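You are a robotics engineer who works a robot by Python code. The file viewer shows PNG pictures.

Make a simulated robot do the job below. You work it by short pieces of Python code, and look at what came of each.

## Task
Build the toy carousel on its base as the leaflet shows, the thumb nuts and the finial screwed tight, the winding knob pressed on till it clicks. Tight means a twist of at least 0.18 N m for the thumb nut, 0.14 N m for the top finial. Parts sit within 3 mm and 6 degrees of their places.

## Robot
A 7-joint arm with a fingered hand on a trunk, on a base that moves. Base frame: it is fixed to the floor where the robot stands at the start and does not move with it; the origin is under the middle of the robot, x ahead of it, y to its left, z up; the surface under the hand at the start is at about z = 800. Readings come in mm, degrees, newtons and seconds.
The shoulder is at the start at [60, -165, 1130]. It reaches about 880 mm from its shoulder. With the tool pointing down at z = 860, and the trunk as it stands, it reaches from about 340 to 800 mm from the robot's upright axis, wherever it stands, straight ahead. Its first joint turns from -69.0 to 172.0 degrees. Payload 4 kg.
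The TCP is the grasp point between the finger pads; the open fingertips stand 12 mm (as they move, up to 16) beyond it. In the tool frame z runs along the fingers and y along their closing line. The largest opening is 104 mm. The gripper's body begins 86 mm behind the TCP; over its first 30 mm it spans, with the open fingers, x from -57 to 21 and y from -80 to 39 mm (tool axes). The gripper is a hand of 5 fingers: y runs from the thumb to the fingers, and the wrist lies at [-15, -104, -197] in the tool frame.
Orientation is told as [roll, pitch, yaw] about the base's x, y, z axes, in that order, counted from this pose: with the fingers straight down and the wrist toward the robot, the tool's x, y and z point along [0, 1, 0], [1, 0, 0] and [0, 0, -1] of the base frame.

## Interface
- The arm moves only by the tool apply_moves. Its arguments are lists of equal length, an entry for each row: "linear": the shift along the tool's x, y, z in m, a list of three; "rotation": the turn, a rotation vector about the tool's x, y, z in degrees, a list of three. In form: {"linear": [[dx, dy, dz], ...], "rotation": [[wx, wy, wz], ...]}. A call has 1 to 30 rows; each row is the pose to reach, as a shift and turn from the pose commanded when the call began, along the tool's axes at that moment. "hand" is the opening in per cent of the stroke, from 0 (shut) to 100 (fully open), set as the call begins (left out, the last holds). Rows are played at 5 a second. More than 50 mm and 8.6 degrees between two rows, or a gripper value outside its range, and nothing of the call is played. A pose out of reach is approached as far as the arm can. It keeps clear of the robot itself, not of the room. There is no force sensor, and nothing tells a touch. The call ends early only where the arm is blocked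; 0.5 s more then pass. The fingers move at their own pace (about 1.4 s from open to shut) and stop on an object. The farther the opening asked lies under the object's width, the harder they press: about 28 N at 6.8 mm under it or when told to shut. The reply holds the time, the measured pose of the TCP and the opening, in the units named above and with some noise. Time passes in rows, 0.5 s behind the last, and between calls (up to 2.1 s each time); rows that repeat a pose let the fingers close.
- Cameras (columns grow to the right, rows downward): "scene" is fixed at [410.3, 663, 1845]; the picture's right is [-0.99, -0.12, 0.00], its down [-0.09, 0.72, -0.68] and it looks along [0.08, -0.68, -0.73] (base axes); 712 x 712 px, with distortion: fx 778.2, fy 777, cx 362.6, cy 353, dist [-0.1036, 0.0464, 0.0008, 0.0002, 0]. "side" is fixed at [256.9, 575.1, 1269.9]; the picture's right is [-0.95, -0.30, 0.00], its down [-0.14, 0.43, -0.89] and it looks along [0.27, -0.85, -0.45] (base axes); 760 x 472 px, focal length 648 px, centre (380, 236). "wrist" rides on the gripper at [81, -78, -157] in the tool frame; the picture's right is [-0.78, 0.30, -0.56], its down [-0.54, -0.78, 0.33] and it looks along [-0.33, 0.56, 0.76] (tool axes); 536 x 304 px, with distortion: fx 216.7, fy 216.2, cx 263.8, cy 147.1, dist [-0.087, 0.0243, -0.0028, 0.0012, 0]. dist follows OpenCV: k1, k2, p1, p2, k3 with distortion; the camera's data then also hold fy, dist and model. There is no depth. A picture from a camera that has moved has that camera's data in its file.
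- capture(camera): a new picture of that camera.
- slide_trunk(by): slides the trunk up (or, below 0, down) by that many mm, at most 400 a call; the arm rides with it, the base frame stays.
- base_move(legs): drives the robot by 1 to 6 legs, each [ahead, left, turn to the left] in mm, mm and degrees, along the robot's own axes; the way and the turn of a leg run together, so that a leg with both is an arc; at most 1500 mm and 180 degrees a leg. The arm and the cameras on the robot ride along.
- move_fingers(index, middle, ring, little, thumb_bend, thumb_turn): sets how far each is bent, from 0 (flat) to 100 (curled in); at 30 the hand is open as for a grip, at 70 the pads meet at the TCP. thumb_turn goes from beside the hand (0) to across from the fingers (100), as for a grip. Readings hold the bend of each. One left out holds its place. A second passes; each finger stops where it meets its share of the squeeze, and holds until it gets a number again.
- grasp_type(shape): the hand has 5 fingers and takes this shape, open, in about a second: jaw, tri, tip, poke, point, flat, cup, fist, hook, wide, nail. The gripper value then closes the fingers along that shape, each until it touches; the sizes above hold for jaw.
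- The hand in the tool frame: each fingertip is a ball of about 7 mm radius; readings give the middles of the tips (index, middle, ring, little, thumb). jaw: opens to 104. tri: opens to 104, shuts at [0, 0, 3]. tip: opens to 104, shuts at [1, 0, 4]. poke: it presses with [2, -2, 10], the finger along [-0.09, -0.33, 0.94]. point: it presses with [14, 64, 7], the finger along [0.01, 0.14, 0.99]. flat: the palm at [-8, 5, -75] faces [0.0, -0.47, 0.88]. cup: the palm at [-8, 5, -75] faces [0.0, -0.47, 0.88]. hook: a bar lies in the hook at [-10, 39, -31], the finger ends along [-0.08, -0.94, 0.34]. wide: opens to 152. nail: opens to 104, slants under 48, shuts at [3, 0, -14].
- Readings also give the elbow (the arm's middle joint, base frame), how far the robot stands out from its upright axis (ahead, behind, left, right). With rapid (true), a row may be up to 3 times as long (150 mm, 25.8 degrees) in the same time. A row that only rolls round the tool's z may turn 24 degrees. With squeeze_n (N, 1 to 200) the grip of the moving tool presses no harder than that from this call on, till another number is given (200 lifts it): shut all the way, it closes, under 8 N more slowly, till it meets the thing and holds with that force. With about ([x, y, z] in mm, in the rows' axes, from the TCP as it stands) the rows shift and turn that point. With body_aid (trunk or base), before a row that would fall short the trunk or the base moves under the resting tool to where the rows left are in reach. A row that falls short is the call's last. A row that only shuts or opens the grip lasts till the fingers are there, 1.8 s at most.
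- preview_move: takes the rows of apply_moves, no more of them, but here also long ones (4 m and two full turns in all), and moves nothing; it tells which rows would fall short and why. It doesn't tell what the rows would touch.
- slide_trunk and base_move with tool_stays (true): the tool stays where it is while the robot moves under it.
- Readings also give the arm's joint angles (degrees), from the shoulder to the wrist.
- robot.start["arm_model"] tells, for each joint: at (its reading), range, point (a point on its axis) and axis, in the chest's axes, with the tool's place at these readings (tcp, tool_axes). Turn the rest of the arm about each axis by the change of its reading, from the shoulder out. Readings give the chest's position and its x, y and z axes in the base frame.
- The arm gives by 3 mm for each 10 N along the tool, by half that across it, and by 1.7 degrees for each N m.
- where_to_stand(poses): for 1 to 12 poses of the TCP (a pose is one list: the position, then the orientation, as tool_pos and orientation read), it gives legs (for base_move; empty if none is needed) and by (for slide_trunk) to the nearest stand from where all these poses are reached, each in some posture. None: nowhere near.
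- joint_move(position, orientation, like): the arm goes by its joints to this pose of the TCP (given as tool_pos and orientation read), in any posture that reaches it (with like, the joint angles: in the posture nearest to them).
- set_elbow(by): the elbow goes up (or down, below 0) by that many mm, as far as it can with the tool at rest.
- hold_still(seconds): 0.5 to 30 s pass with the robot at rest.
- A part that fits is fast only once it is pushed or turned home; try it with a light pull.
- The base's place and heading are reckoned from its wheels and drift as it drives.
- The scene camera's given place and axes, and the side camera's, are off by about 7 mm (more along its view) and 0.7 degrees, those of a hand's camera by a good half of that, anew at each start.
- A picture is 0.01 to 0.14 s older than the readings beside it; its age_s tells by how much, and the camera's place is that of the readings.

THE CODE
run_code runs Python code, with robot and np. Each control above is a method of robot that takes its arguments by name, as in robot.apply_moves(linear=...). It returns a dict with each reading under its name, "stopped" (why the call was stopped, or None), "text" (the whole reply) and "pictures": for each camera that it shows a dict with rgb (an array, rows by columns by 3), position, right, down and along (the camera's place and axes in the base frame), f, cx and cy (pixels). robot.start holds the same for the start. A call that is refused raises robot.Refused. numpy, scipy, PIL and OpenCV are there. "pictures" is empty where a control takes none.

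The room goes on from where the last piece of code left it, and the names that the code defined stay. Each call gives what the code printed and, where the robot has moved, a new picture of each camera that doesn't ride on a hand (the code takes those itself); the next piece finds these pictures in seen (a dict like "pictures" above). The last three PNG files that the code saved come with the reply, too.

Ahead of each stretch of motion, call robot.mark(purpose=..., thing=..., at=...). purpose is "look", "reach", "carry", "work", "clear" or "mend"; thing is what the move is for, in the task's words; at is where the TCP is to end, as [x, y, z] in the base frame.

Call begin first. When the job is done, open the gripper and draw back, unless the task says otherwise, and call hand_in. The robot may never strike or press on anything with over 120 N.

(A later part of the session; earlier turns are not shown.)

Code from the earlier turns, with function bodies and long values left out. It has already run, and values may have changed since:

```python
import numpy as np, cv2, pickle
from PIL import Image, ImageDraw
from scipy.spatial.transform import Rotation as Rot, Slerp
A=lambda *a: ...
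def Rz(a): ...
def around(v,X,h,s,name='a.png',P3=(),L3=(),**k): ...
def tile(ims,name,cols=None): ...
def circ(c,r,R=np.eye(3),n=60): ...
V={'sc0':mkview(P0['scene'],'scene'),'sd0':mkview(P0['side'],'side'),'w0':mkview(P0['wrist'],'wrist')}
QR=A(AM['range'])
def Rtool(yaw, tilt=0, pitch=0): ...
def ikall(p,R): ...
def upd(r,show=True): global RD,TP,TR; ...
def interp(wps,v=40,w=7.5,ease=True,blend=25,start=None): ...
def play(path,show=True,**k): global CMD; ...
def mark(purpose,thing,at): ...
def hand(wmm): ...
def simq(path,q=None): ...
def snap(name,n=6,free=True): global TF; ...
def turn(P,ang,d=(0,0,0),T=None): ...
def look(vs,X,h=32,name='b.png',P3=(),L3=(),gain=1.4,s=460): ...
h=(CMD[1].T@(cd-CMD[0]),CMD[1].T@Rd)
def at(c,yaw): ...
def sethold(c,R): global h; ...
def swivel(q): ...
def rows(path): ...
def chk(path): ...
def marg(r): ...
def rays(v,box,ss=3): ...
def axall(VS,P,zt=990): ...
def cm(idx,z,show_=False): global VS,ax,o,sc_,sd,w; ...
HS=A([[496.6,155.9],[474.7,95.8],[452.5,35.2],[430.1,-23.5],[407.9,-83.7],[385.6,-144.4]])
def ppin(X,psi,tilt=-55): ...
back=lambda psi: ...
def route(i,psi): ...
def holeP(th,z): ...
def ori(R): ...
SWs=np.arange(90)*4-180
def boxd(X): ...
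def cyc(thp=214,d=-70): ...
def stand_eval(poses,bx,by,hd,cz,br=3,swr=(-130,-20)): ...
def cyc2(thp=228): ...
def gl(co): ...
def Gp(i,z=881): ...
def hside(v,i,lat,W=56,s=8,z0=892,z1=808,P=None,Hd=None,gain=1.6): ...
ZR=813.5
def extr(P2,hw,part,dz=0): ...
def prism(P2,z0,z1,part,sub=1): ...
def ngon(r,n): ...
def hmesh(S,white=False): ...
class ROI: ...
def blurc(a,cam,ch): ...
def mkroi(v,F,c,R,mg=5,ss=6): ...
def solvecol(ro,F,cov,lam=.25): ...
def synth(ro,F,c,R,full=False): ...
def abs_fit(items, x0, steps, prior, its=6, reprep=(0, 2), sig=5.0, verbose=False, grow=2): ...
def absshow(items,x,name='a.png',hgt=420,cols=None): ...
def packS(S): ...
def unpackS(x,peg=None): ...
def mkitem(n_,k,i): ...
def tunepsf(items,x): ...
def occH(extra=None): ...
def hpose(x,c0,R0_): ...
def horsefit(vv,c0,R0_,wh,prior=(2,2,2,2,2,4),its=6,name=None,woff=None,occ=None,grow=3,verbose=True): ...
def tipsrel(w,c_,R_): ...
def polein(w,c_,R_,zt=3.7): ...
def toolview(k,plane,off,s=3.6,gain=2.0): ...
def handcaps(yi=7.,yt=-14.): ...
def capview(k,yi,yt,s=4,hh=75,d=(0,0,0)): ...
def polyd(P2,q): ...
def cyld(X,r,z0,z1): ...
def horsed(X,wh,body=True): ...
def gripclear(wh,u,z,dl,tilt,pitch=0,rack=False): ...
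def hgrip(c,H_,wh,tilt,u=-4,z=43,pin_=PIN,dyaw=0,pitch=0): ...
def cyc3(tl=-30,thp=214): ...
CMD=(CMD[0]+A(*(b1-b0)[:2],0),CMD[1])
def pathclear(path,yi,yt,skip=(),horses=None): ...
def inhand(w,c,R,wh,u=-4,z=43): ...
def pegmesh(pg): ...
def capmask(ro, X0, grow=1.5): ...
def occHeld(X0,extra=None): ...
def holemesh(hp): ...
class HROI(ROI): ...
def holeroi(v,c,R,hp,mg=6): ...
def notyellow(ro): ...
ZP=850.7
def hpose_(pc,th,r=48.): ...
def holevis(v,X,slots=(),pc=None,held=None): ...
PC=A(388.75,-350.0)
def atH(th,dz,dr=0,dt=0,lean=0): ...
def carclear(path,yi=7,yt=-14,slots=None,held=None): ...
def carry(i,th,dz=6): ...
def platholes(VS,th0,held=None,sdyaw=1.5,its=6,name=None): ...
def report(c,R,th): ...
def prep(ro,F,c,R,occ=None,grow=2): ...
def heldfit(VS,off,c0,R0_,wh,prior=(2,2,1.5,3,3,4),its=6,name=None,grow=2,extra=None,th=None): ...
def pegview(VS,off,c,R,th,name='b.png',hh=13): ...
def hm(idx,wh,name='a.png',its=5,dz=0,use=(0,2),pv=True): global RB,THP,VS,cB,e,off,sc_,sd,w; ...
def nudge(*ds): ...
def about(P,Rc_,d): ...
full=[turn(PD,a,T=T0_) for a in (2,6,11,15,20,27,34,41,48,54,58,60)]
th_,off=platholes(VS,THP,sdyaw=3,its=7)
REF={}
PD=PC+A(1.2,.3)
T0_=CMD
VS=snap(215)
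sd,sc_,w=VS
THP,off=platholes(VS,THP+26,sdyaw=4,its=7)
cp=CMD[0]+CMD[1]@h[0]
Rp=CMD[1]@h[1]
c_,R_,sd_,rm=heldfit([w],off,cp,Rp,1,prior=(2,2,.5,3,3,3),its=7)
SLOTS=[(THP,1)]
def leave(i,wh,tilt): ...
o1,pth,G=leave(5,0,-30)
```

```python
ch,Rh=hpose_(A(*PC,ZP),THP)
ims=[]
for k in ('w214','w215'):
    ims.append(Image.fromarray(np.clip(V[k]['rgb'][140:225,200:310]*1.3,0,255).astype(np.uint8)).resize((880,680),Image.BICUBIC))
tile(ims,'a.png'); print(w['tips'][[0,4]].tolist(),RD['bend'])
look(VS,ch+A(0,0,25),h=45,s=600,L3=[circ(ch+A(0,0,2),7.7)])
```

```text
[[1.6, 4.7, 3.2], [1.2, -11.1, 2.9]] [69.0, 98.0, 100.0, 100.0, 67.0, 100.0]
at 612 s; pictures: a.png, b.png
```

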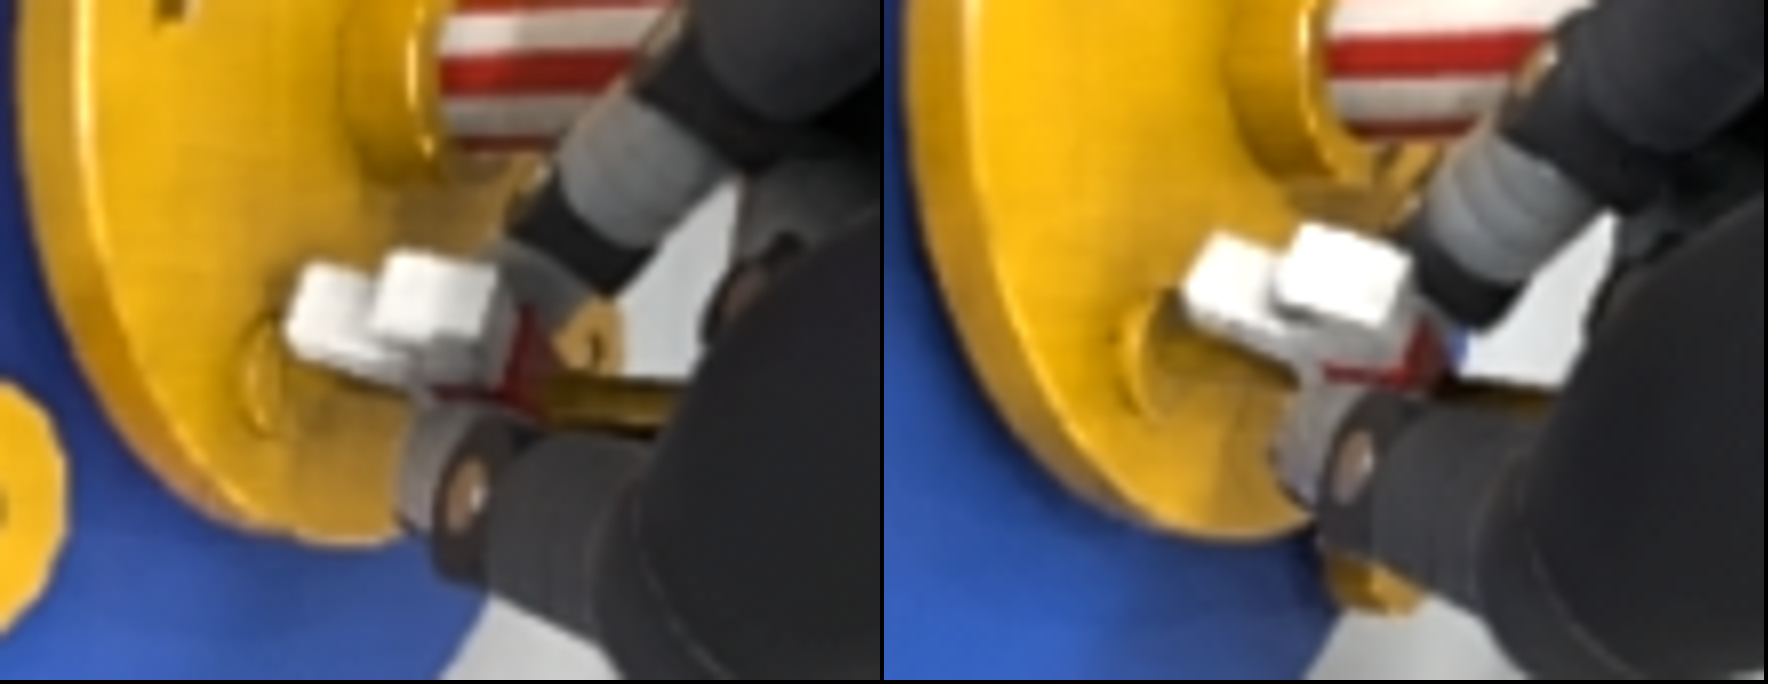

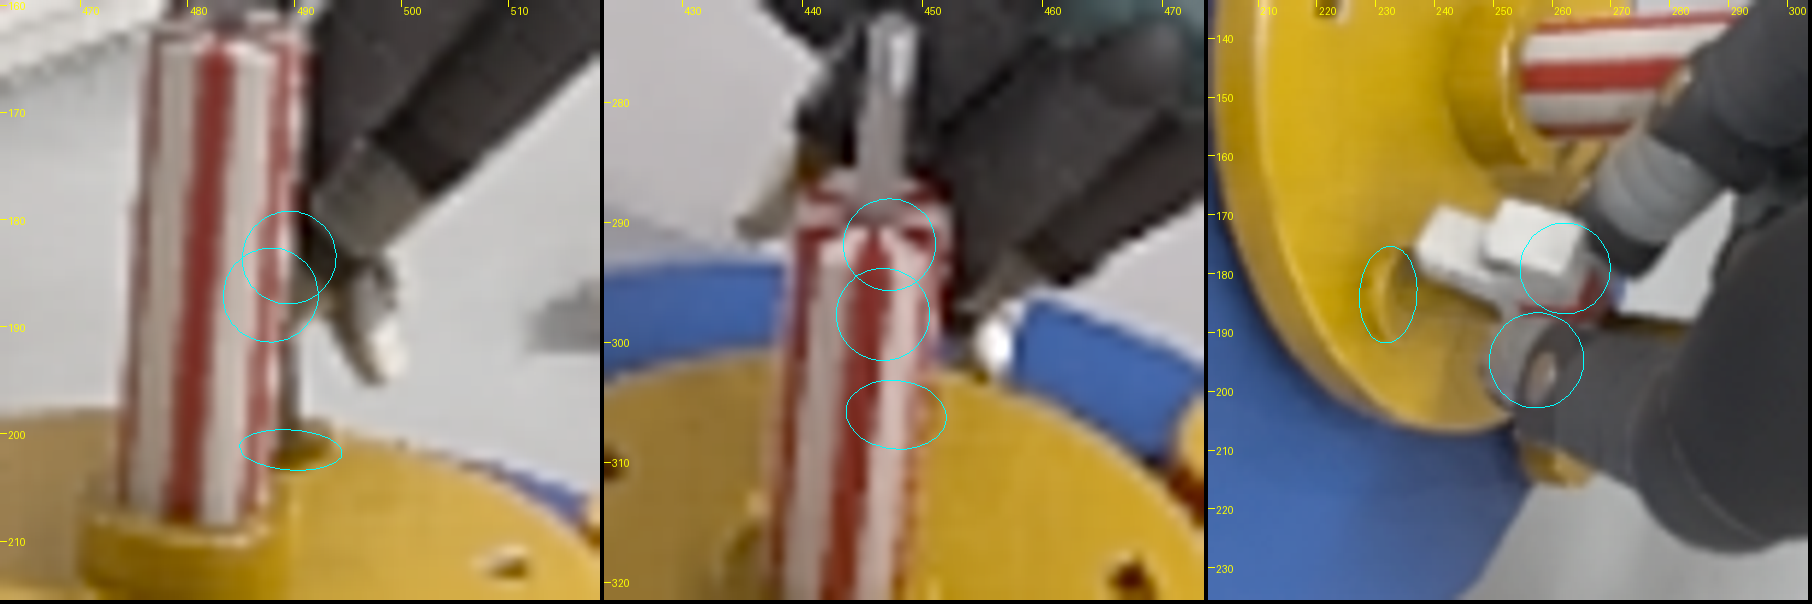

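```python
SLOTS=[]
def colmask(ro,xx,yy):
    t,D,_=rays(ro.v,ro.box,1); o_=t[:2]-PC; d=D[:,:2]; s_=-(d@o_)/(d*d).sum(1); m=np.linalg.norm(o_+s_[:,None]*d,axis=1); z=t[2]+s_*D[:,2]
    return (((m<13)&(z<943)|(m<18)&(z<868))&(s_<np.linalg.norm(ch-t))).reshape(xx.shape)
for lf in (4,8):
    R0_=Rh@Rot.from_euler('y',lf,degrees=True).as_matrix()
    c_,R_,sd_,rm=heldfit([sd,sc_,w],off,ch+A(0,0,1.5)+Rh@A(.6,0,0),R0_,1,prior=(.6,.4,1.5,4,4,4),its=7,name='a.png',extra=colmask,grow=3); e=report(c_,R_,THP); print(np.round(rm,1),np.round(Rh.T@(c_-ch),2))
print(inhand(w,c_+off['wrist'],R_,1), np.degrees(Rot.from_matrix((CMD[1]@h[1]).T@R_).as_rotvec()))
tile([around(V[k],A(314.3,-317,850),16,14,ret=True,gain=1.3) for k in ('sc214','sc215','sd214','sd215')],'b.png')
```

```text
tip {'fwd': 0.86, 'inw': 1.92, 'up': -7.2, 'lf': 5.14, 'li': -2.12, 'yaw': 3.9}
[5.6 5.2 6.4] [1.63 1.6  1.36]
tip {'fwd': -0.02, 'inw': 1.22, 'up': -7.71, 'lf': 6.92, 'li': -1.67, 'yaw': 2.04}
[6.3 5.1 6.5] [1.02 0.97 0.83]
[ 2.9 -3.6 -2.4] [ 1.82  6.27 -8.39]
at 612 s; pictures: a.png, b.png
```

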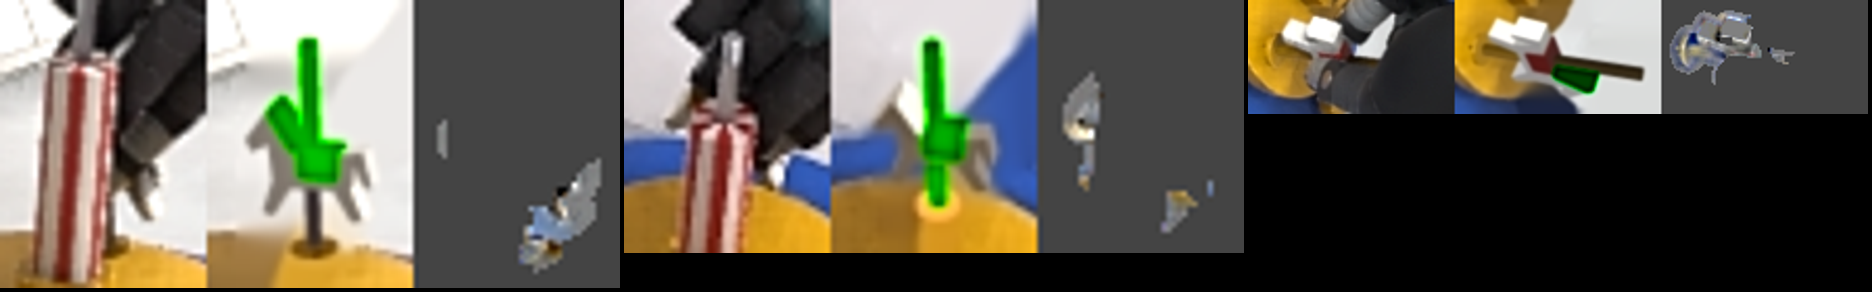

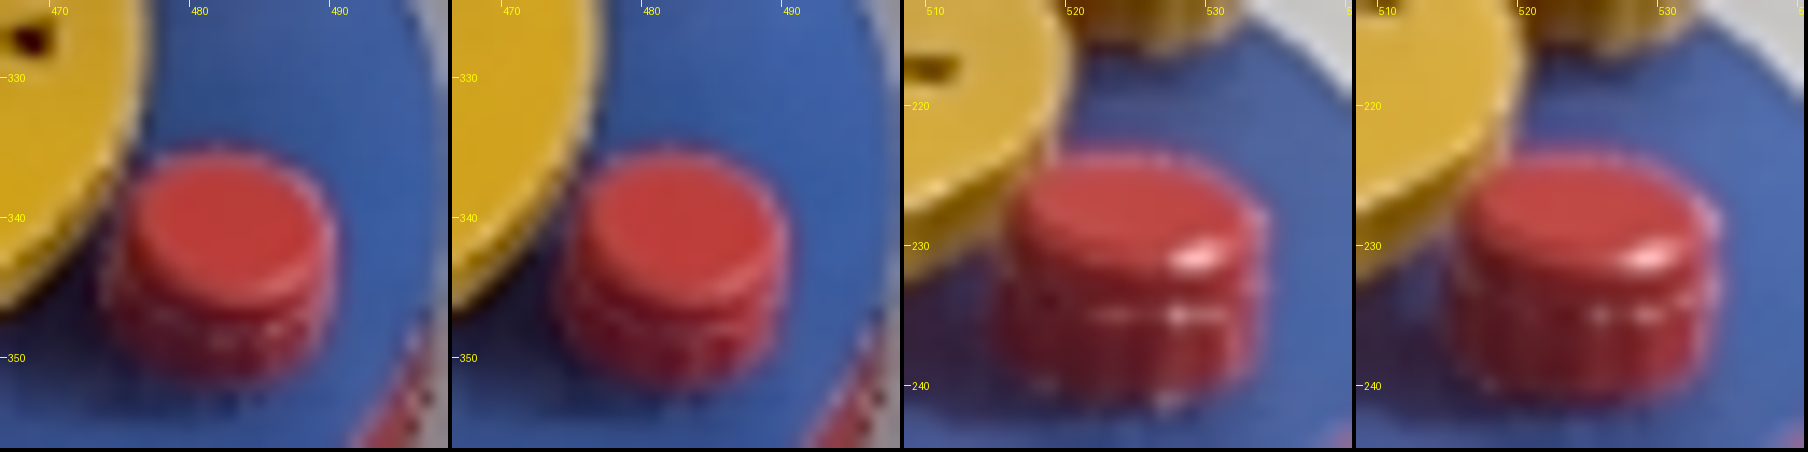

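```python
def swtab(T,br=3,step=4):
    c=A(RD['chest position']); q,m,el=ikall(T[0]-c,T[1])
    for k in range(0,46,step): print(SWs[k],np.round(q[br,k]).astype(int),round(m[br,k]),np.round(el[k]+c))
print(swivel(A(RD['joint angles'])),RD['elbow']); swtab(CMD); print(); swtab(hgrip(holeP(200,ZP+10),290,0,-30))
```

```text
-162 [174.4, -356.9, 1324.8]
-180 [  71   61 -163   51 -134  -67  166] -16 [ 212. -343. 1323.]
-164 [  64   67 -142   51 -151  -62  172] 0 [ 181. -356. 1319.]
-148 [  49   71 -114   51 -169  -60  180] -8 [ 149. -364. 1308.]
-132 [  28   72  -80   51  172  -60 -172] -8 [ 121. -365. 1289.]
-116 [  11   69  -48   51  154  -62 -164] 8 [  96. -360. 1266.]
-100 [   1   64  -25   51  137  -66 -158] 14 [  79. -349. 1239.]
-84 [  -3   57   -7   51  121  -71 -153] 19 [  69. -333. 1210.]
-68 [  -3   51    8   51  106  -78 -150] 22 [  68. -313. 1183.]
-52 [   0   44   20   51   91  -85 -149] 23 [  76. -291. 1158.]
-36 [   3   38   32   51   77  -92 -150] 22 [  91. -268. 1138.]
-20 [   8   33   44   51   62  -98 -152] 17 [ 114. -246. 1125.]
-4 [  14   29   56   51   47 -104 -157] 11 [ 142. -227. 1119.]

-180 [ 99  59 172 103 -41 -53 128] -25 [ 232. -341. 1404.]
-164 [ 100   71 -179  103  -41  -44  115] -32 [ 171. -370. 1397.]
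-148 [  88   83 -157  103  -39  -36  100] -10 [ 107. -385. 1378.]
-132 [-34  83 -24 103 -32 -28  80] 32 [  46. -385. 1346.]
-116 [-46  71  -2 103 -16 -23  52] 20 [  -8. -370. 1306.]
-100 [-45  59   7 103   6 -22  18] 21 [ -49. -341. 1260.]
-84 [-41  47  15 103  26 -25 -13] 25 [ -76. -301. 1212.]
-68 [-36  35  22 103  36 -32 -36] 30 [ -86. -252. 1165.]
-52 [-30  24  29 103  41 -40 -53] 36 [ -78. -198. 1123.]
-36 [-23  14  37 103  41 -49 -67] 37 [ -53. -144. 1089.]
-20 [-15   5  46 103  39 -57 -79] 28 [ -13.  -94. 1066.]
-4 [ -5  -2  56 103  35 -65 -91] 21 [  40.  -51. 1056.]
at 612 s; pictures: none, as the robot has not moved
```

```python
SLOTS=[]
a_=[turn(PD,-2,(0,0,-.2)),turn(PD,-4.3,(0,0,-.7))]; a_[-1]=(a_[-1][0],Rz(-2.5)@a_[-1][1]); chk(a_); play(a_)
SLOTS=[(THP,1)]; VS=snap(216); sd,sc_,w=VS
THP,off=platholes(VS,THP,sdyaw=2,its=5); SLOTS=[]; ch,Rh=hpose_(A(*PC,ZP),THP)
c_,R_,sd_,rm=heldfit([sd,sc_,w],off,ch+A(0,0,.3),Rh@Rot.from_euler('y',1,degrees=True).as_matrix(),1,prior=(.6,.4,1.,4,3,4),its=7,name='a.png',extra=colmask,grow=3); e=report(c_,R_,THP); print(np.round(rm,1),inhand(w,c_+off['wrist'],R_,1))
SLOTS=[(THP,1)]
def leave(i,wh,tilt,k=1.):
    ch,Rh=hpose_(A(*PC,ZP),SLOTS[-1][0]); o1=(CMD[0]+Rh@A(0,-2.5,0),CMD[1]); o2=turn(PC,-4*k,A(0,0,26)+Rh@A(-4,-1,0),o1); o3=turn(PC,-22*k,A(0,0,62)+Rh@A(0,-8,0),o1)
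    G=hgrip(A(*HS[i],ZR),-110.3,wh,tilt); Hv=(G[0]-26*G[1][:,2],G[1]); up_=hgrip(A(*HS[i],ZR+(62 if wh==0 else 74))+14*A(.35,.94,0),-108,wh,tilt)
    mid=(A(325,-270,962),Rtool(18,tilt)); return o1,interp([o2,o3,mid,up_,Hv],v=34,w=8,blend=12,start=o1),G
for k in (1,1.6):
    o1,pth,G=leave(5,0,-30,k); print(len(pth),carclear([o1]+pth,16,-17.5),robot.preview_move(**rows([o1]+pth))['text'][:150])
```

```text
t 613.3 pos [ 380.4 -394.   883.2] ori [-30.2  -2.   81.5] err [-1.06 -0.45  0.2 ] [ 0.05  0.34 -0.21] w 0.2 cz 1395.9 q [  67   72 -141   59 -151  -54  173] 
holes [4, 5, 3] yaw 259.93+-0.07 shift [-0.26 -0.31] woff [0.02 0.22 1.17]
tip {'fwd': -0.29, 'inw': 0.53, 'up': -9.04, 'lf': 2.42, 'li': -0.13, 'yaw': -0.1}
[9.3 5.8 5.1] [ 2.7 -3.3 -0.7]
16 [0, 6, 7, 9, 15, 11, 20, 37, 57, 78, 95, 86, 60, 39, 30, 14, 12] would fall short: row 3, 4, 5, 6, 7 (row 3: joint 3, 7 at its end (1 is at the shoulder); short by 21.0 mm and 6.0 degrees; another posture of the arm
16 [0, 6, 8, 8, 10, 16, 14, 27, 51, 79, 96, 84, 59, 39, 30, 14, 12] would fall short: row 3, 4, 5 (row 3: joint 3, 7 at its end (1 is at the shoulder); short by 11.0 mm and 4.0 degrees; another posture of the arm reach
at 613 s; pictures: scene, side, a.png
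```

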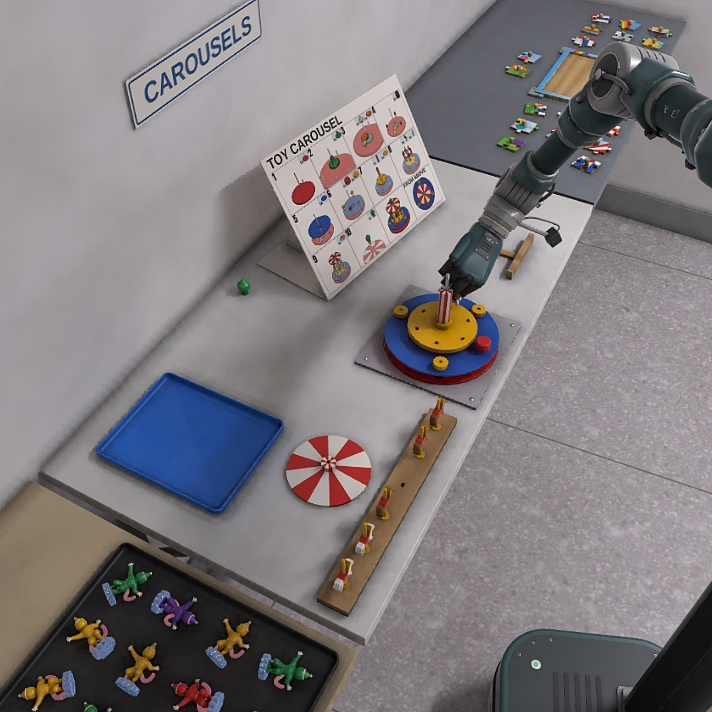

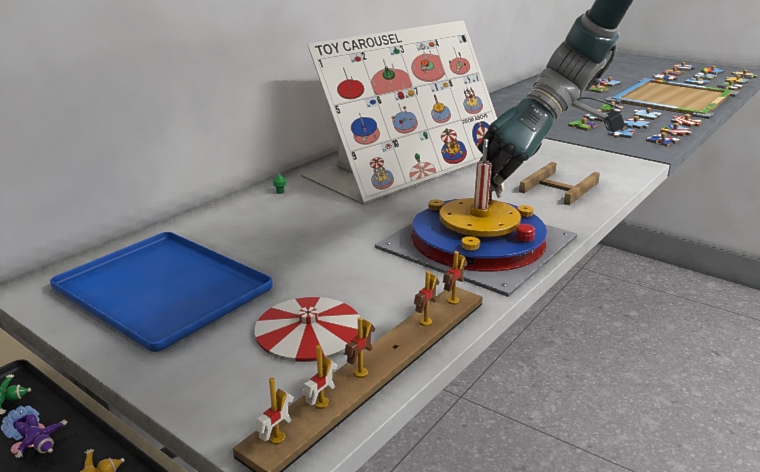

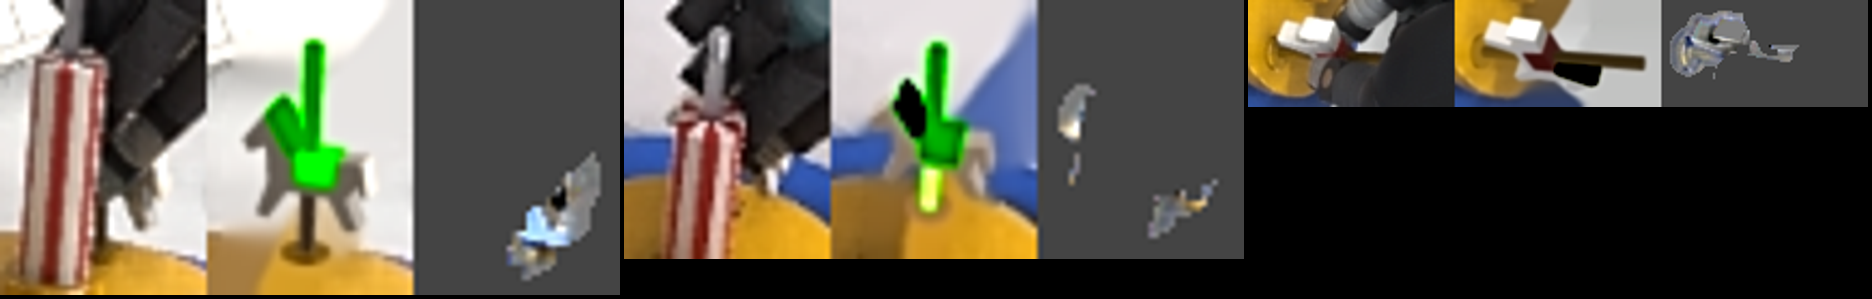

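```python
import inspect
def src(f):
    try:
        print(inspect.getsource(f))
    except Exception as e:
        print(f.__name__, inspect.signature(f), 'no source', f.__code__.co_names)
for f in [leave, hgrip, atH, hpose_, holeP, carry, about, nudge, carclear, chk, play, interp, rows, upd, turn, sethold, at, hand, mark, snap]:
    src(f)
print(RD)
```

```text
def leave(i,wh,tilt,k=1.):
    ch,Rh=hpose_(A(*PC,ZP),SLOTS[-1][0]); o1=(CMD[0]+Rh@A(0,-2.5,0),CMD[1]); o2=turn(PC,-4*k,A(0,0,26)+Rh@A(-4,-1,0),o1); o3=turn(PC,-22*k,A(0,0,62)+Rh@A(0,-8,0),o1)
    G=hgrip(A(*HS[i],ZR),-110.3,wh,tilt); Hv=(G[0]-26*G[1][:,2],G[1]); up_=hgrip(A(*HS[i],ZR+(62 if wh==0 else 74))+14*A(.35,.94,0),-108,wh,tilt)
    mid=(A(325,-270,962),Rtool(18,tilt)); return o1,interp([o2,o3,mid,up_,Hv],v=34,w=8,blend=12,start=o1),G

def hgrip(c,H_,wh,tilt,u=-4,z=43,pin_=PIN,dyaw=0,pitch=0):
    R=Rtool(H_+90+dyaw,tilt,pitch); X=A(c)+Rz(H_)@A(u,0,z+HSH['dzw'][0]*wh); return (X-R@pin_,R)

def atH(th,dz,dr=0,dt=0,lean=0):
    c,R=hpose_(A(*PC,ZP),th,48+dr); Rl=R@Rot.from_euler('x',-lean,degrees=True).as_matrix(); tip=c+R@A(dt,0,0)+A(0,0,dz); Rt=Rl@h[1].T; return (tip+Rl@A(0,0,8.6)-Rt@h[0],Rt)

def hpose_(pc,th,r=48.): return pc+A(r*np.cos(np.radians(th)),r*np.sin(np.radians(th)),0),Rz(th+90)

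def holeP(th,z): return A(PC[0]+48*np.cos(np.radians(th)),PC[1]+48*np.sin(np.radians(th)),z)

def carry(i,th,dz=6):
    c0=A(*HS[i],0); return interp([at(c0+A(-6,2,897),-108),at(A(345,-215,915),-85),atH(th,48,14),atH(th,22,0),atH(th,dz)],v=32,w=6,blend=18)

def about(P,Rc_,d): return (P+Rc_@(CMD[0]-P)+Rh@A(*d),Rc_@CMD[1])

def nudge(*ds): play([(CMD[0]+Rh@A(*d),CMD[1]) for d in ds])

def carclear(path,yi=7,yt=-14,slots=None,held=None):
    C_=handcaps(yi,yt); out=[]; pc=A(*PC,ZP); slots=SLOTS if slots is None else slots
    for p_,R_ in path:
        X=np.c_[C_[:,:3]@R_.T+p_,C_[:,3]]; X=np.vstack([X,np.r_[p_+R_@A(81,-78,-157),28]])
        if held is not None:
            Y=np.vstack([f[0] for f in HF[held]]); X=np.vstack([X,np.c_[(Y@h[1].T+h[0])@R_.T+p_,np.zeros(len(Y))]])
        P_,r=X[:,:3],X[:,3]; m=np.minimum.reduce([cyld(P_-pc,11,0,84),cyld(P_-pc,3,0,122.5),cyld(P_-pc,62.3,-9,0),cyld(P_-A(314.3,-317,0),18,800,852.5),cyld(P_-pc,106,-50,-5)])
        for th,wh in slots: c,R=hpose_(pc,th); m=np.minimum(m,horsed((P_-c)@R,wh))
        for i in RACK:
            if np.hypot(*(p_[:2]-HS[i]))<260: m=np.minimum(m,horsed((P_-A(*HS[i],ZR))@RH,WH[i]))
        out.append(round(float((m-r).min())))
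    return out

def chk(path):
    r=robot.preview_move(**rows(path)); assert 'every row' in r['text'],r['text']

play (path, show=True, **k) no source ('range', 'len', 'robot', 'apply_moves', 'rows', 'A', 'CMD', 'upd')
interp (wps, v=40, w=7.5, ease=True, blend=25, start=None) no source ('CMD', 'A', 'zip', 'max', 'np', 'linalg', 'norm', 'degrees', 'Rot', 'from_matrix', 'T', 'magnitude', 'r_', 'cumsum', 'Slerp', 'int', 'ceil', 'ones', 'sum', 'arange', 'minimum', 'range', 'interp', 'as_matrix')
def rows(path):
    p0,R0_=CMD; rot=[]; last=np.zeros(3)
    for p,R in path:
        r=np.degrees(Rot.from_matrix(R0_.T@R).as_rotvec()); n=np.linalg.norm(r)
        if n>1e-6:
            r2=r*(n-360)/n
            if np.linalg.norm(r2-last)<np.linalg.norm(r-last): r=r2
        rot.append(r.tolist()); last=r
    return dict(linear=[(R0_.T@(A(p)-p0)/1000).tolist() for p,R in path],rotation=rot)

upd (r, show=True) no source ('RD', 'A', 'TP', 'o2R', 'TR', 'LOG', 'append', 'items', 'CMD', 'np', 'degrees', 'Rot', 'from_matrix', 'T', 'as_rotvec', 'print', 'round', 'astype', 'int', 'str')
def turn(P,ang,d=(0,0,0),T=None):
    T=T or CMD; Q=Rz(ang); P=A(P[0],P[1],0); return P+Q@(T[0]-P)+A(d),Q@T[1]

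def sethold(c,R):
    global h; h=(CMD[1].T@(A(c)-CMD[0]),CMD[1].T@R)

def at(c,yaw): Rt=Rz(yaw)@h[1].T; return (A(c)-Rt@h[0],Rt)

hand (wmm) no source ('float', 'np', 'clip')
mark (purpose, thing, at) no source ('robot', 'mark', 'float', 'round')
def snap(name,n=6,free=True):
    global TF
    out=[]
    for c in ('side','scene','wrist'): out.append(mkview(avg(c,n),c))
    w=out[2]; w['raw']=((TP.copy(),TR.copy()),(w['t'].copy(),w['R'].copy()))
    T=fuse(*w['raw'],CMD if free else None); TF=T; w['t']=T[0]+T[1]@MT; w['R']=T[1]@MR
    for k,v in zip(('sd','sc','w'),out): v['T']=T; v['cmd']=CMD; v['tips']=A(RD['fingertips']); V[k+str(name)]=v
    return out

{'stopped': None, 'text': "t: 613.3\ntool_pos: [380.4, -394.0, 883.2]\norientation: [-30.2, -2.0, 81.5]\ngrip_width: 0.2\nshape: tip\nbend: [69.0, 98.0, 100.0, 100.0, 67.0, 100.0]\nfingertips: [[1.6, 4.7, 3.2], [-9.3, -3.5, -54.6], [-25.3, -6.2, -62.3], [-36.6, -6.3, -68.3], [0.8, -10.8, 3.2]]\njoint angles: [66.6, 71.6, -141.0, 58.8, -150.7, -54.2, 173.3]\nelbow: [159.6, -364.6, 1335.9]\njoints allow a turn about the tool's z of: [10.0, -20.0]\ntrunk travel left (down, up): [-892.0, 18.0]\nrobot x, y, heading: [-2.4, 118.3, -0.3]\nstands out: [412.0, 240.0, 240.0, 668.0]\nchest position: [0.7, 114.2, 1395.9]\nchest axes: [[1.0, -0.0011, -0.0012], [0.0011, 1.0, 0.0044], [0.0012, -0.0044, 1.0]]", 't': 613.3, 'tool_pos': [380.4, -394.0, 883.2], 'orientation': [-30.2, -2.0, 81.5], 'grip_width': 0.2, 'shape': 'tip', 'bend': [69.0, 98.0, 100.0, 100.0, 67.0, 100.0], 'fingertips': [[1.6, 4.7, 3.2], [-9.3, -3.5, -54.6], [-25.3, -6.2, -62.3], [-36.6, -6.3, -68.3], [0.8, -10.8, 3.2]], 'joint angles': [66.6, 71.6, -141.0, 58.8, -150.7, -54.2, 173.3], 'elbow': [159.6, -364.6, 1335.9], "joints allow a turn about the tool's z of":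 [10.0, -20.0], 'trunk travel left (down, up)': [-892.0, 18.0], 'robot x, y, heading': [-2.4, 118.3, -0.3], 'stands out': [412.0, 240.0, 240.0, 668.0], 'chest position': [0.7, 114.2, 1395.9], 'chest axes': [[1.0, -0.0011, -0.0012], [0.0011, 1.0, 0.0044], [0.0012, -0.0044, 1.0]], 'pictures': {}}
at 613 s; pictures: none, as the robot has not moved
```

```python
from PIL import Image
vs=snap(217)
print(vs[0].keys())
ims=[robot.capture(camera=c)['pictures'][c]['rgb'] for c in ('side','scene','wrist')]
Image.fromarray(ims[0]).resize((1520,944),Image.LANCZOS).save('a.png')
Image.fromarray(ims[1]).resize((1424,1424),Image.LANCZOS).save('b.png')
Image.fromarray(ims[2]).resize((1608,912),Image.LANCZOS).save('c.png')
```

```text
dict_keys(['cam', 'rgb', 'K', 'd', 'R', 't', 'T', 'cmd', 'tips'])
at 613 s; pictures: a.png, b.png, c.png
```

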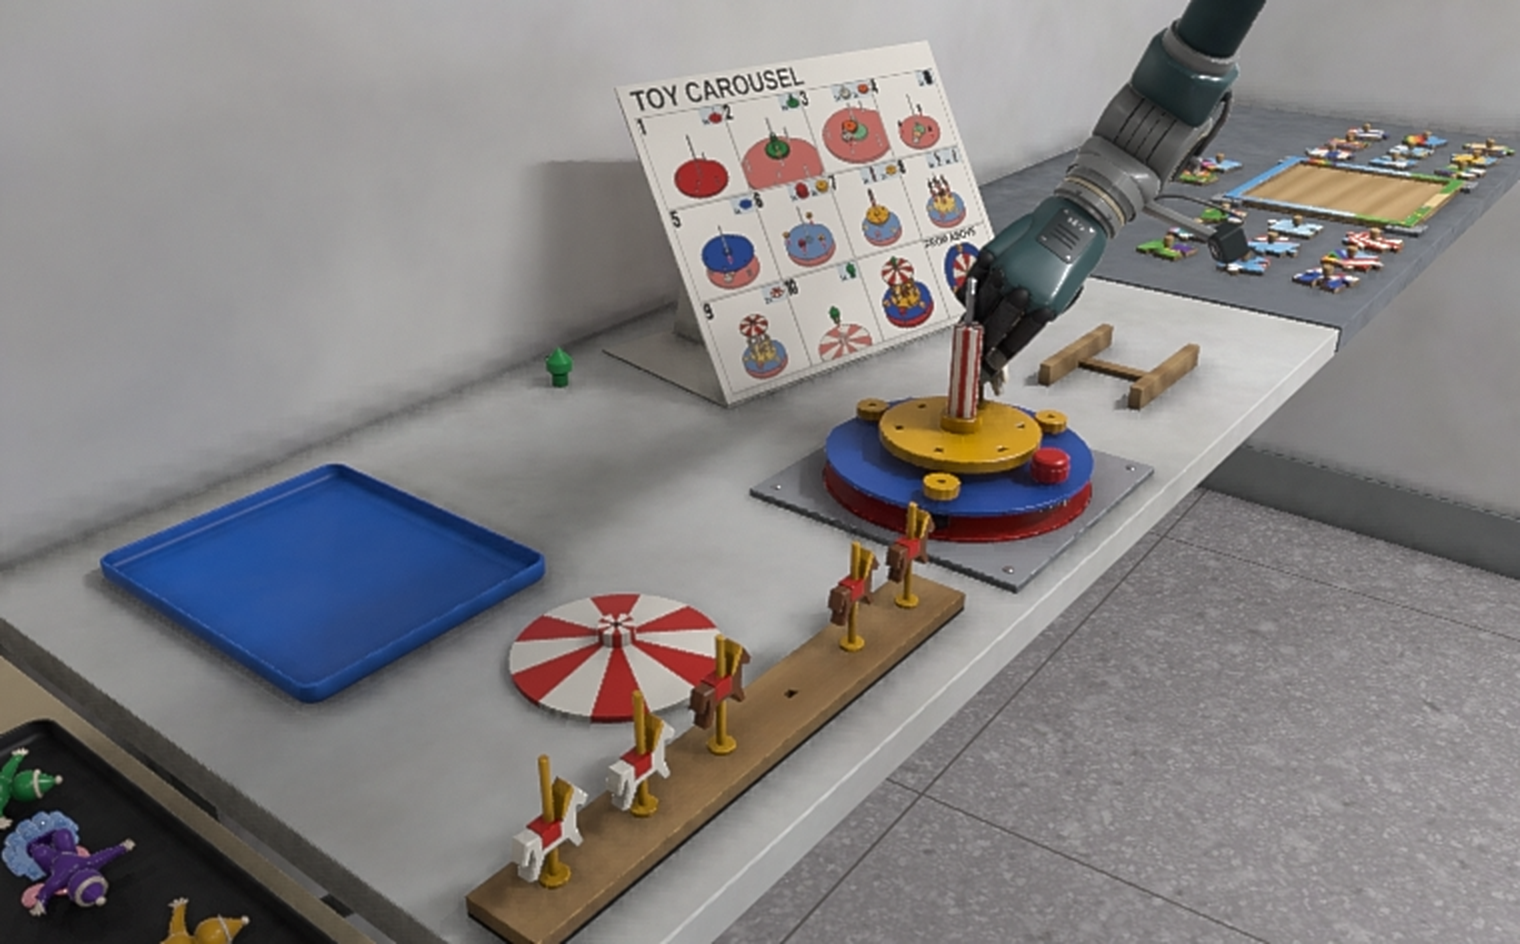

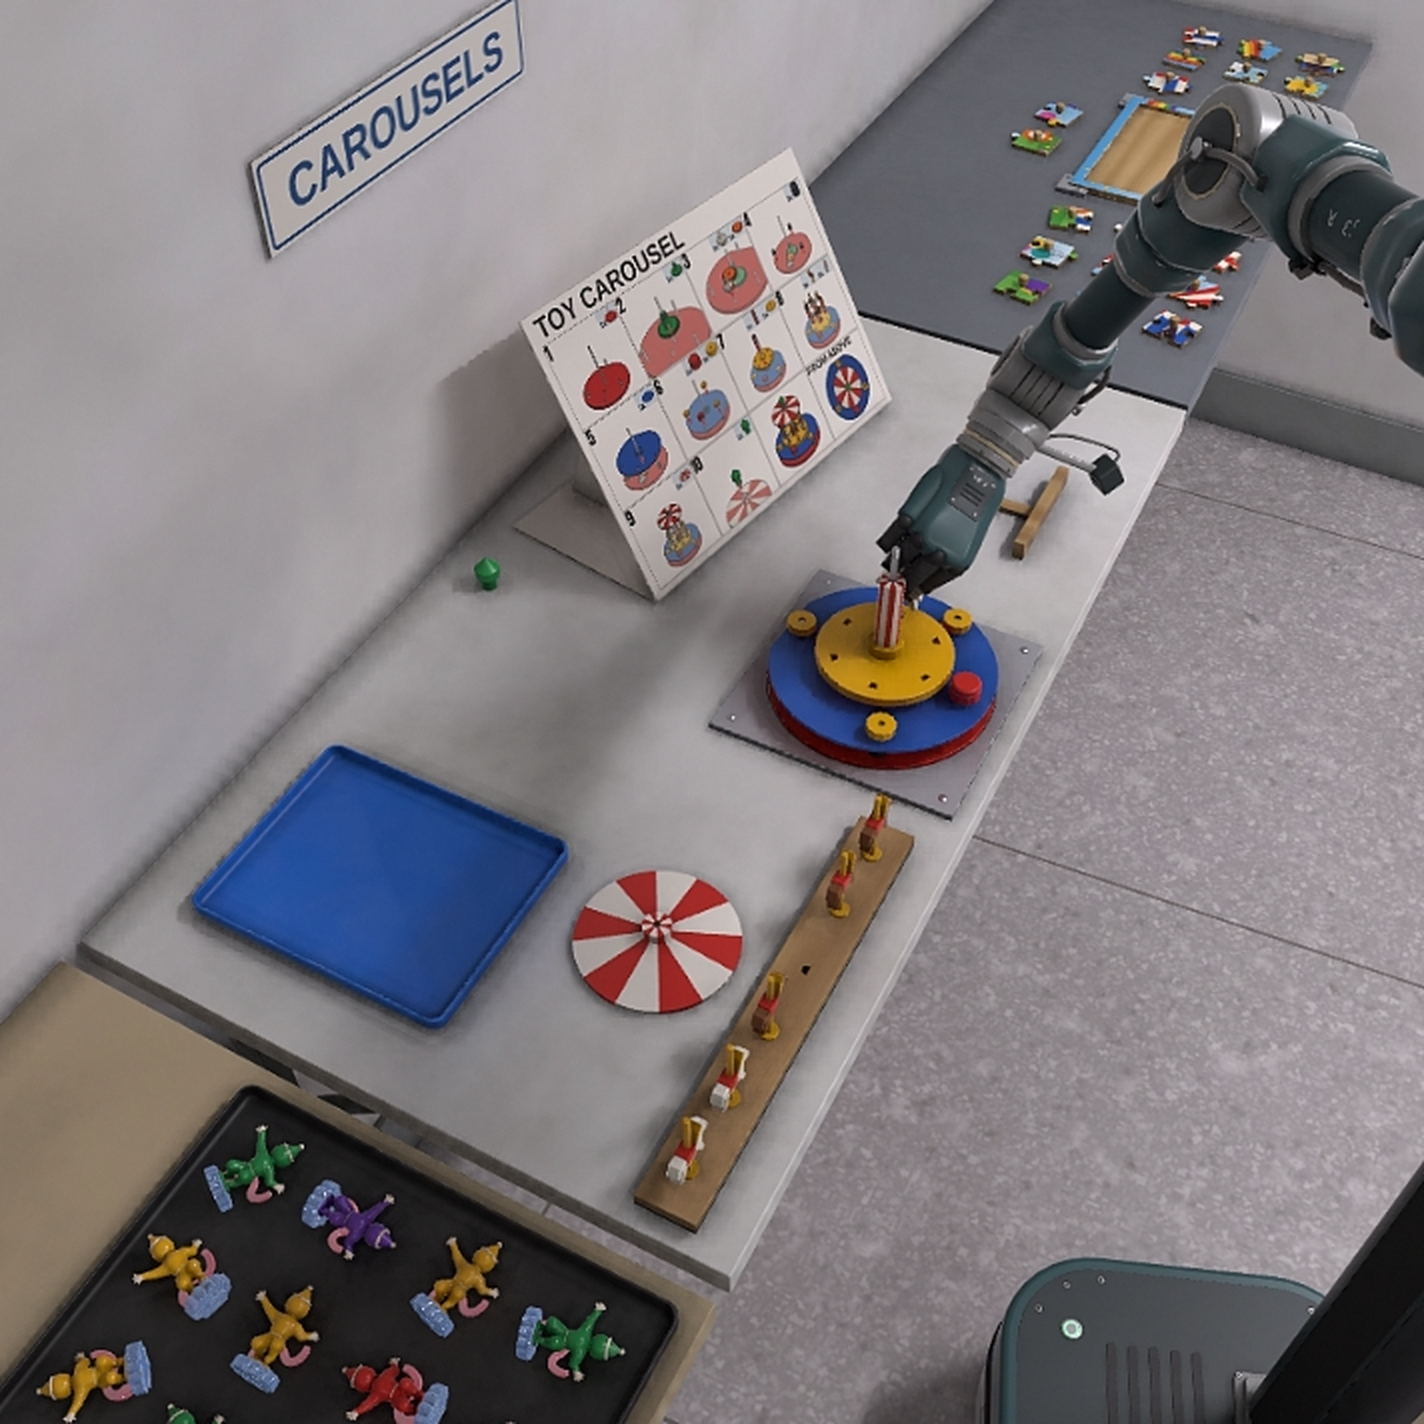

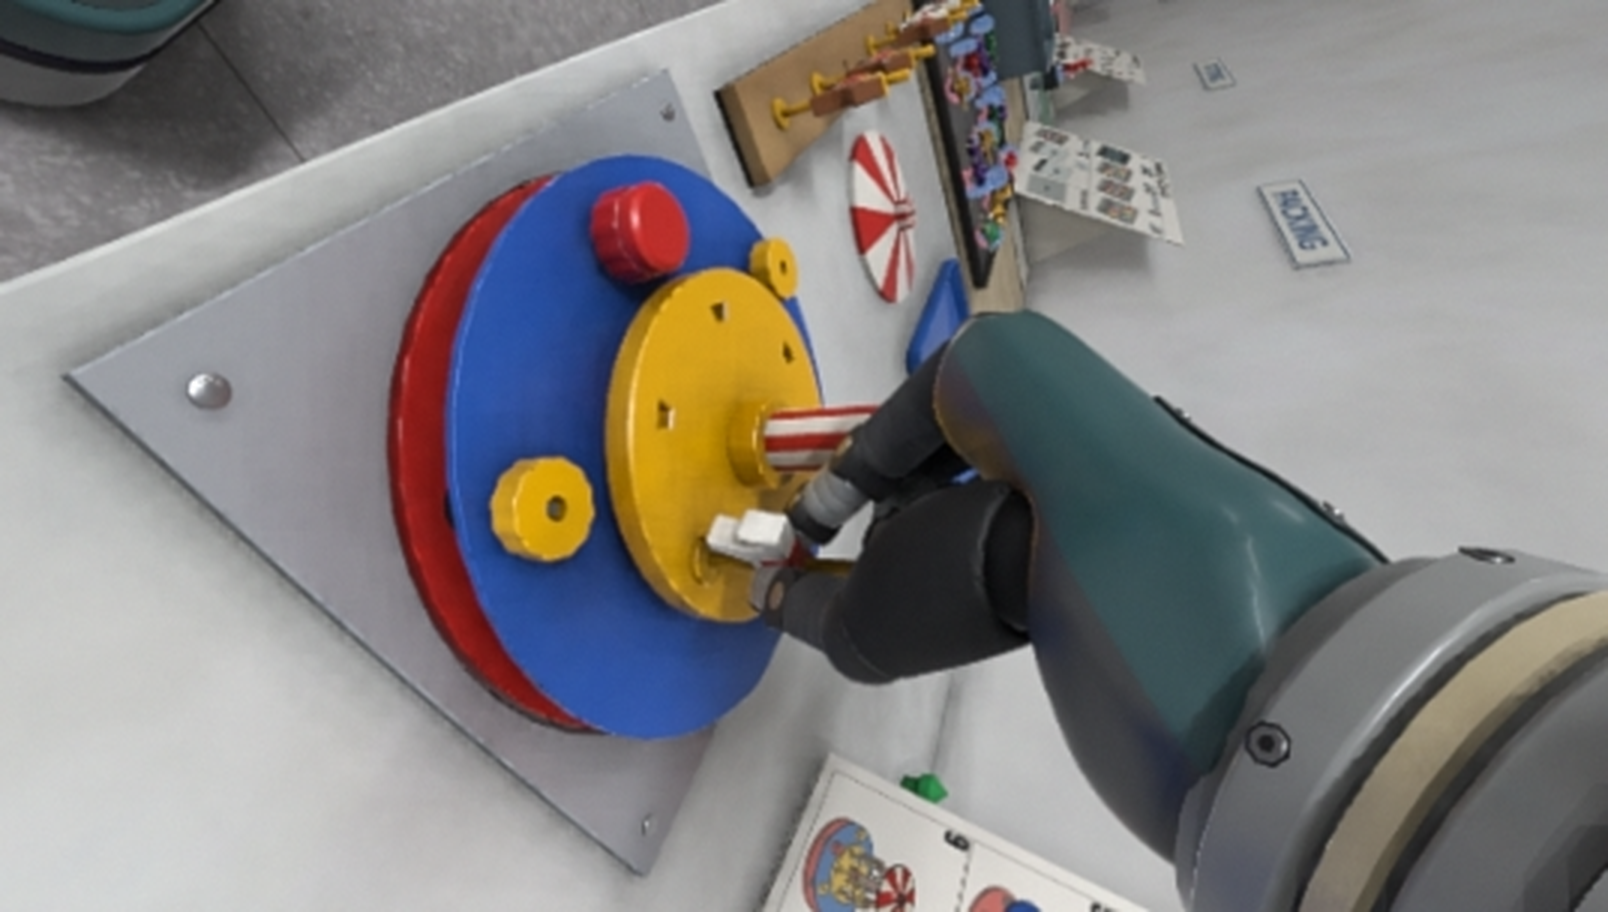

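```python
print(QR.T, RD['chest position'])
G5=hgrip(A(*HS[5],ZR),-110.3,0,-30); G0=hgrip(A(*HS[0],ZR),-110.3,1,-30)
def pl(th,wh=0,dz=0,tilt=-30): return hgrip(holeP(th,ZP+dz),th+90,wh,tilt)
for nm,T in (('rack5',G5),('rack0',G0),('200',pl(200)),('230',pl(230)),('260',pl(260))):
    c=A(RD['chest position']); q,m,el=ikall(T[0]-c,T[1]); print(nm)
    for k in range(2,40,4): print(SWs[k],np.round(q[3,k]).astype(int),round(m[3,k]),'|',np.round(q[2,k][4:]).astype(int),round(m[2,k]),np.round(el[k]+c))
```

```text
[[ -66.  -23. -147.    2. -164. -115. -172.]
 [ 170.  147.  147.  144.  164.  115.  172.]] [0.7, 114.2, 1395.9]
rack5
-172 [  85    1 -175  102   46  -61  148] -28 | [-134   61  -32] -28 [ 395.  -52. 1349.]
-156 [  83   13 -164  102   41  -70  138] -17 | [-139   70  -42] -17 [ 386. -118. 1337.]
-140 [  78   24 -152  102   34  -77  127] -5 | [-146   77  -53] -5 [ 362. -178. 1316.]
-124 [  70   34 -138  102   26  -84  116] 9 | [-154   84  -64] 9 [ 326. -227. 1286.]
-108 [  58   42 -120  102   17  -89  104] 26 | [-163   89  -76] 1 [ 280. -261. 1250.]
-92 [ 43  46 -99 102   8 -91  92] 24 | [-172   91  -88] -8 [ 227. -278. 1210.]
-76 [ 26  45 -76 102  -2 -92  79] 23 | [ 178   92 -101] -14 [ 172. -275. 1170.]
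-60 [ 11  40 -55 102 -12 -90  66] 25 | [ 168   90 -114] -4 [ 120. -255. 1133.]
-44 [  0  32 -38 102 -22 -87  54] 28 | [ 158   87 -126] 6 [  73. -217. 1101.]
-28 [ -7  21 -25 102 -30 -81  43] 34 | [ 150   81 -137] 14 [  37. -165. 1077.]
rack0
-172 [ 73 -36 176  48 110 -58 102] -29 | [-70  58 -78] -29 [ 315.  152. 1297.]
-156 [  72  -30 -169   48   94  -64  104] -22 | [-86  64 -76] -22 [ 331.  125. 1290.]
-140 [  70  -24 -155   48   80  -71  103] -8 | [-100   71  -77] -8 [ 341.   98. 1276.]
-124 [  67  -19 -142   48   66  -77  101] 4 | [-114   77  -79] 4 [ 344.   72. 1257.]
-108 [  62  -14 -129   48   52  -83   98] 9 | [-128   83  -82] 9 [ 340.   50. 1233.]
-92 [  57  -11 -115   48   38  -88   93] 12 | [-142   88  -87] 12 [ 330.   33. 1208.]
-76 [  51   -9 -101   48   23  -91   87] 14 | [-157   91  -93] 7 [ 313.   23. 1182.]
-60 [ 44  -8 -88  48   9 -93  81] 15 | [-171   93  -99] -7 [ 291.   20. 1158.]
-44 [ 38  -9 -74  48  -6 -93  74] 14 | [ 174   93 -106] -10 [ 267.   26. 1138.]
-28 [ 32 -12 -60  48 -21 -92  68] 11 | [ 159   92 -112] 5 [ 241.   38. 1122.]
200
-172 [  96   65 -180  102  -41  -48  122] -33 | [139  48 -58] -33 [ 202. -356. 1392.]
-156 [  91   77 -165  102  -41  -40  108] -18 | [139  40 -72] -18 [ 140. -378. 1379.]
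-140 [ 23  85 -87 102 -37 -32  92] 42 | [143  32 -88] 21 [  77. -386. 1354.]
-124 [-39  77 -14 102 -27 -25  69] 27 | [ 153   25 -111] 11 [  20. -378. 1319.]
-108 [-43  65   0 102  -7 -21  37] 23 | [ 173   21 -143] -9 [ -28. -356. 1277.]
-92 [-42  53   9 102  16 -22   2] 24 | [-164   22 -178] -6 [ -62. -321. 1231.]
-76 [-38  41  17 102  32 -27 -26] 28 | [-148   27  154] 16 [ -81. -276. 1184.]
-60 [-32  30  24 102  39 -35 -46] 34 | [-141   35  134] 23 [ -82. -224. 1140.]
-44 [-26  19  32 102  42 -43 -61] 40 | [-138   43  119] 26 [ -66. -170. 1103.]
-28 [-19   9  41 102  41 -52 -74] 32 | [-139   52  106] 25 [ -34. -117. 1076.]
230
-172 [  96   70 -179   86  -93  -40  145] -32 | [ 87  40 -35] -32 [ 174. -368. 1389.]
-156 [  88   81 -160   86 -108  -29  148] -13 | [ 72  29 -32] -13 [ 118. -383. 1377.]
-140 [  -6   85  -54   86 -131  -19  162] 10 | [ 49  19 -18] 58 [  65. -386. 1352.]
-124 [ -40   76   -8   86 -178  -14 -162] -14 | [ 2 14 18] 26 [  18. -377. 1319.]
-108 [ -41   65    5   86  134  -18 -124] 25 | [-46  18  56] 25 [ -20. -358. 1278.]
-92 [ -38   55   14   86  109  -28 -109] 28 | [-71  28  71] 28 [ -44. -329. 1233.]
-76 [ -33   45   22   86   94  -39 -105] 33 | [-86  39  75] 33 [ -54. -293. 1188.]
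-60 [ -27   35   30   86   83  -50 -105] 39 | [-97  50  75] 39 [ -49. -253. 1146.]
-44 [ -20   26   38   86   73  -61 -108] 46 | [-107   61   72] 46 [ -28. -211. 1110.]
-28 [ -12   19   47   86   64  -72 -113] 42 | [-116   72   67] 42 [   6. -171. 1083.]
260
-172 [  82   67 -166   64 -135  -54  166] -19 | [ 45  54 -14] -19 [ 189. -360. 1359.]
-156 [  71   75 -142   64 -154  -49  175] -3 | [26 49 -5] 5 [ 148. -373. 1349.]
-140 [  39   79  -97   64 -175  -47 -174] -11 | [ 5 47  6] 50 [ 109. -378. 1330.]
-124 [   2   76  -47   64  163  -48 -162] 1 | [-17  48  18] 67 [  75. -375. 1303.]
-108 [ -13   69  -19   64  143  -52 -152] 20 | [-37  52  28] 53 [  48. -364. 1270.]
-92 [ -17   61   -2   64  126  -58 -144] 28 | [-54  58  36] 49 [  30. -346. 1234.]
-76 [ -15   53   11   64  110  -66 -140] 32 | [-70  66  40] 49 [  24. -323. 1197.]
-60 [ -12   45   22   64   96  -74 -138] 34 | [-84  74  42] 41 [  28. -295. 1164.]
-44 [  -7   38   32   64   82  -83 -138] 32 | [-98  83  42] 32 [  44. -266. 1135.]
-28 [  -1   31   43   64   69  -91 -140] 24 | [-111   91   40] 24 [  69. -237. 1113.]
at 613 s; pictures: none, as the robot has not moved
```

```python
def leave2(i,wh,tilt,a1,z1,a2,z2,mid=None):
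    ch,Rh=hpose_(A(*PC,ZP),SLOTS[-1][0]); o1=(CMD[0]+Rh@A(0,-2.5,0),CMD[1]); o2=turn(PC,-a1,A(0,0,z1)+Rh@A(0,-1,0),o1); o3=turn(PC,-a2,A(0,0,z2),o1)
    G=hgrip(A(*HS[i],ZR),-110.3,wh,tilt); Hv=(G[0]-26*G[1][:,2],G[1]); up_=hgrip(A(*HS[i],ZR+(62 if wh==0 else 74))+14*A(.35,.94,0),-108,wh,tilt)
    mid=mid or (A(325,-270,962),Rtool(12,tilt)); return o1,interp([o2,o3,mid,up_,Hv],v=34,w=8,blend=12,start=o1),G
for prm in [(12,18,45,50),(14,22,40,55),(10,20,35,55),(18,18,50,45)]:
    o1,p,G=leave2(5,0,-30,*prm); r=robot.preview_move(**rows([o1]+p)); print(prm,len(p),r['text'][:300]); print(carclear([o1]+p,16,-17.5)); print(marg(simq([o1]+p)))
```

```text
(12, 18, 45, 50) 16 every row is in reach
fingertips at the last pose, as now bent (base frame): [[397.0, -131.0, 878.0], [398.0, -110.0, 933.0], [391.0, -118.0, 948.0], [389.0, -125.0, 960.0], [383.0, -127.0, 880.0]]
[0, 3, 5, 4, 3, 3, 5, 14, 37, 66, 89, 92, 65, 41, 30, 14, 12]
(array([88, 52,  0, 18, 17, 23,  0]), np.float64(0.03), array([  63,   41, -122,  106,   20,  -91,  105]))
(14, 22, 40, 55) 16 every row is in reach
fingertips at the last pose, as now bent (base frame): [[397.0, -131.0, 878.0], [398.0, -110.0, 933.0], [391.0, -118.0, 948.0], [389.0, -125.0, 960.0], [383.0, -127.0, 880.0]]
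[0, 3, 5, 4, 4, 5, 9, 20, 44, 70, 91, 90, 64, 41, 30, 14, 12]
(array([80, 50,  1, 18, 17, 23,  0]), np.float64(0.73), array([  63,   41, -122,  106,   21,  -91,  105]))
(10, 20, 35, 55) 16 every row is in reach
fingertips at the last pose, as now bent (base frame): [[397.0, -131.0, 878.0], [398.0, -110.0, 933.0], [391.0, -118.0, 948.0], [389.0, -125.0, 960.0], [383.0, -127.0, 880.0]]
[0, 3, 5, 4, 4, 8, 10, 26, 48, 72, 91, 90, 64, 41, 30, 14, 12]
(array([80, 49,  1, 18, 17, 22,  0]), np.float64(1.77), array([  62,   41, -121,  106,   20,  -91,  104]))
(18, 18, 50, 45) 17 every row is in reach
fingertips at the last pose, as now bent (base frame): [[397.0, -131.0, 878.0], [398.0, -110.0, 933.0], [391.0, -118.0, 948.0], [389.0, -125.0, 960.0], [383.0, -127.0, 880.0]]
[0, 3, 3, 5, 4, 3, 4, 5, 18, 42, 71, 92, 89, 63, 40, 30, 14, 12]
(array([96, 54,  2, 18, 17, 22,  0]), np.float64(0.05), array([  60,   42, -118,  106,   19,  -92,  103]))
at 613 s; pictures: scene, side
```

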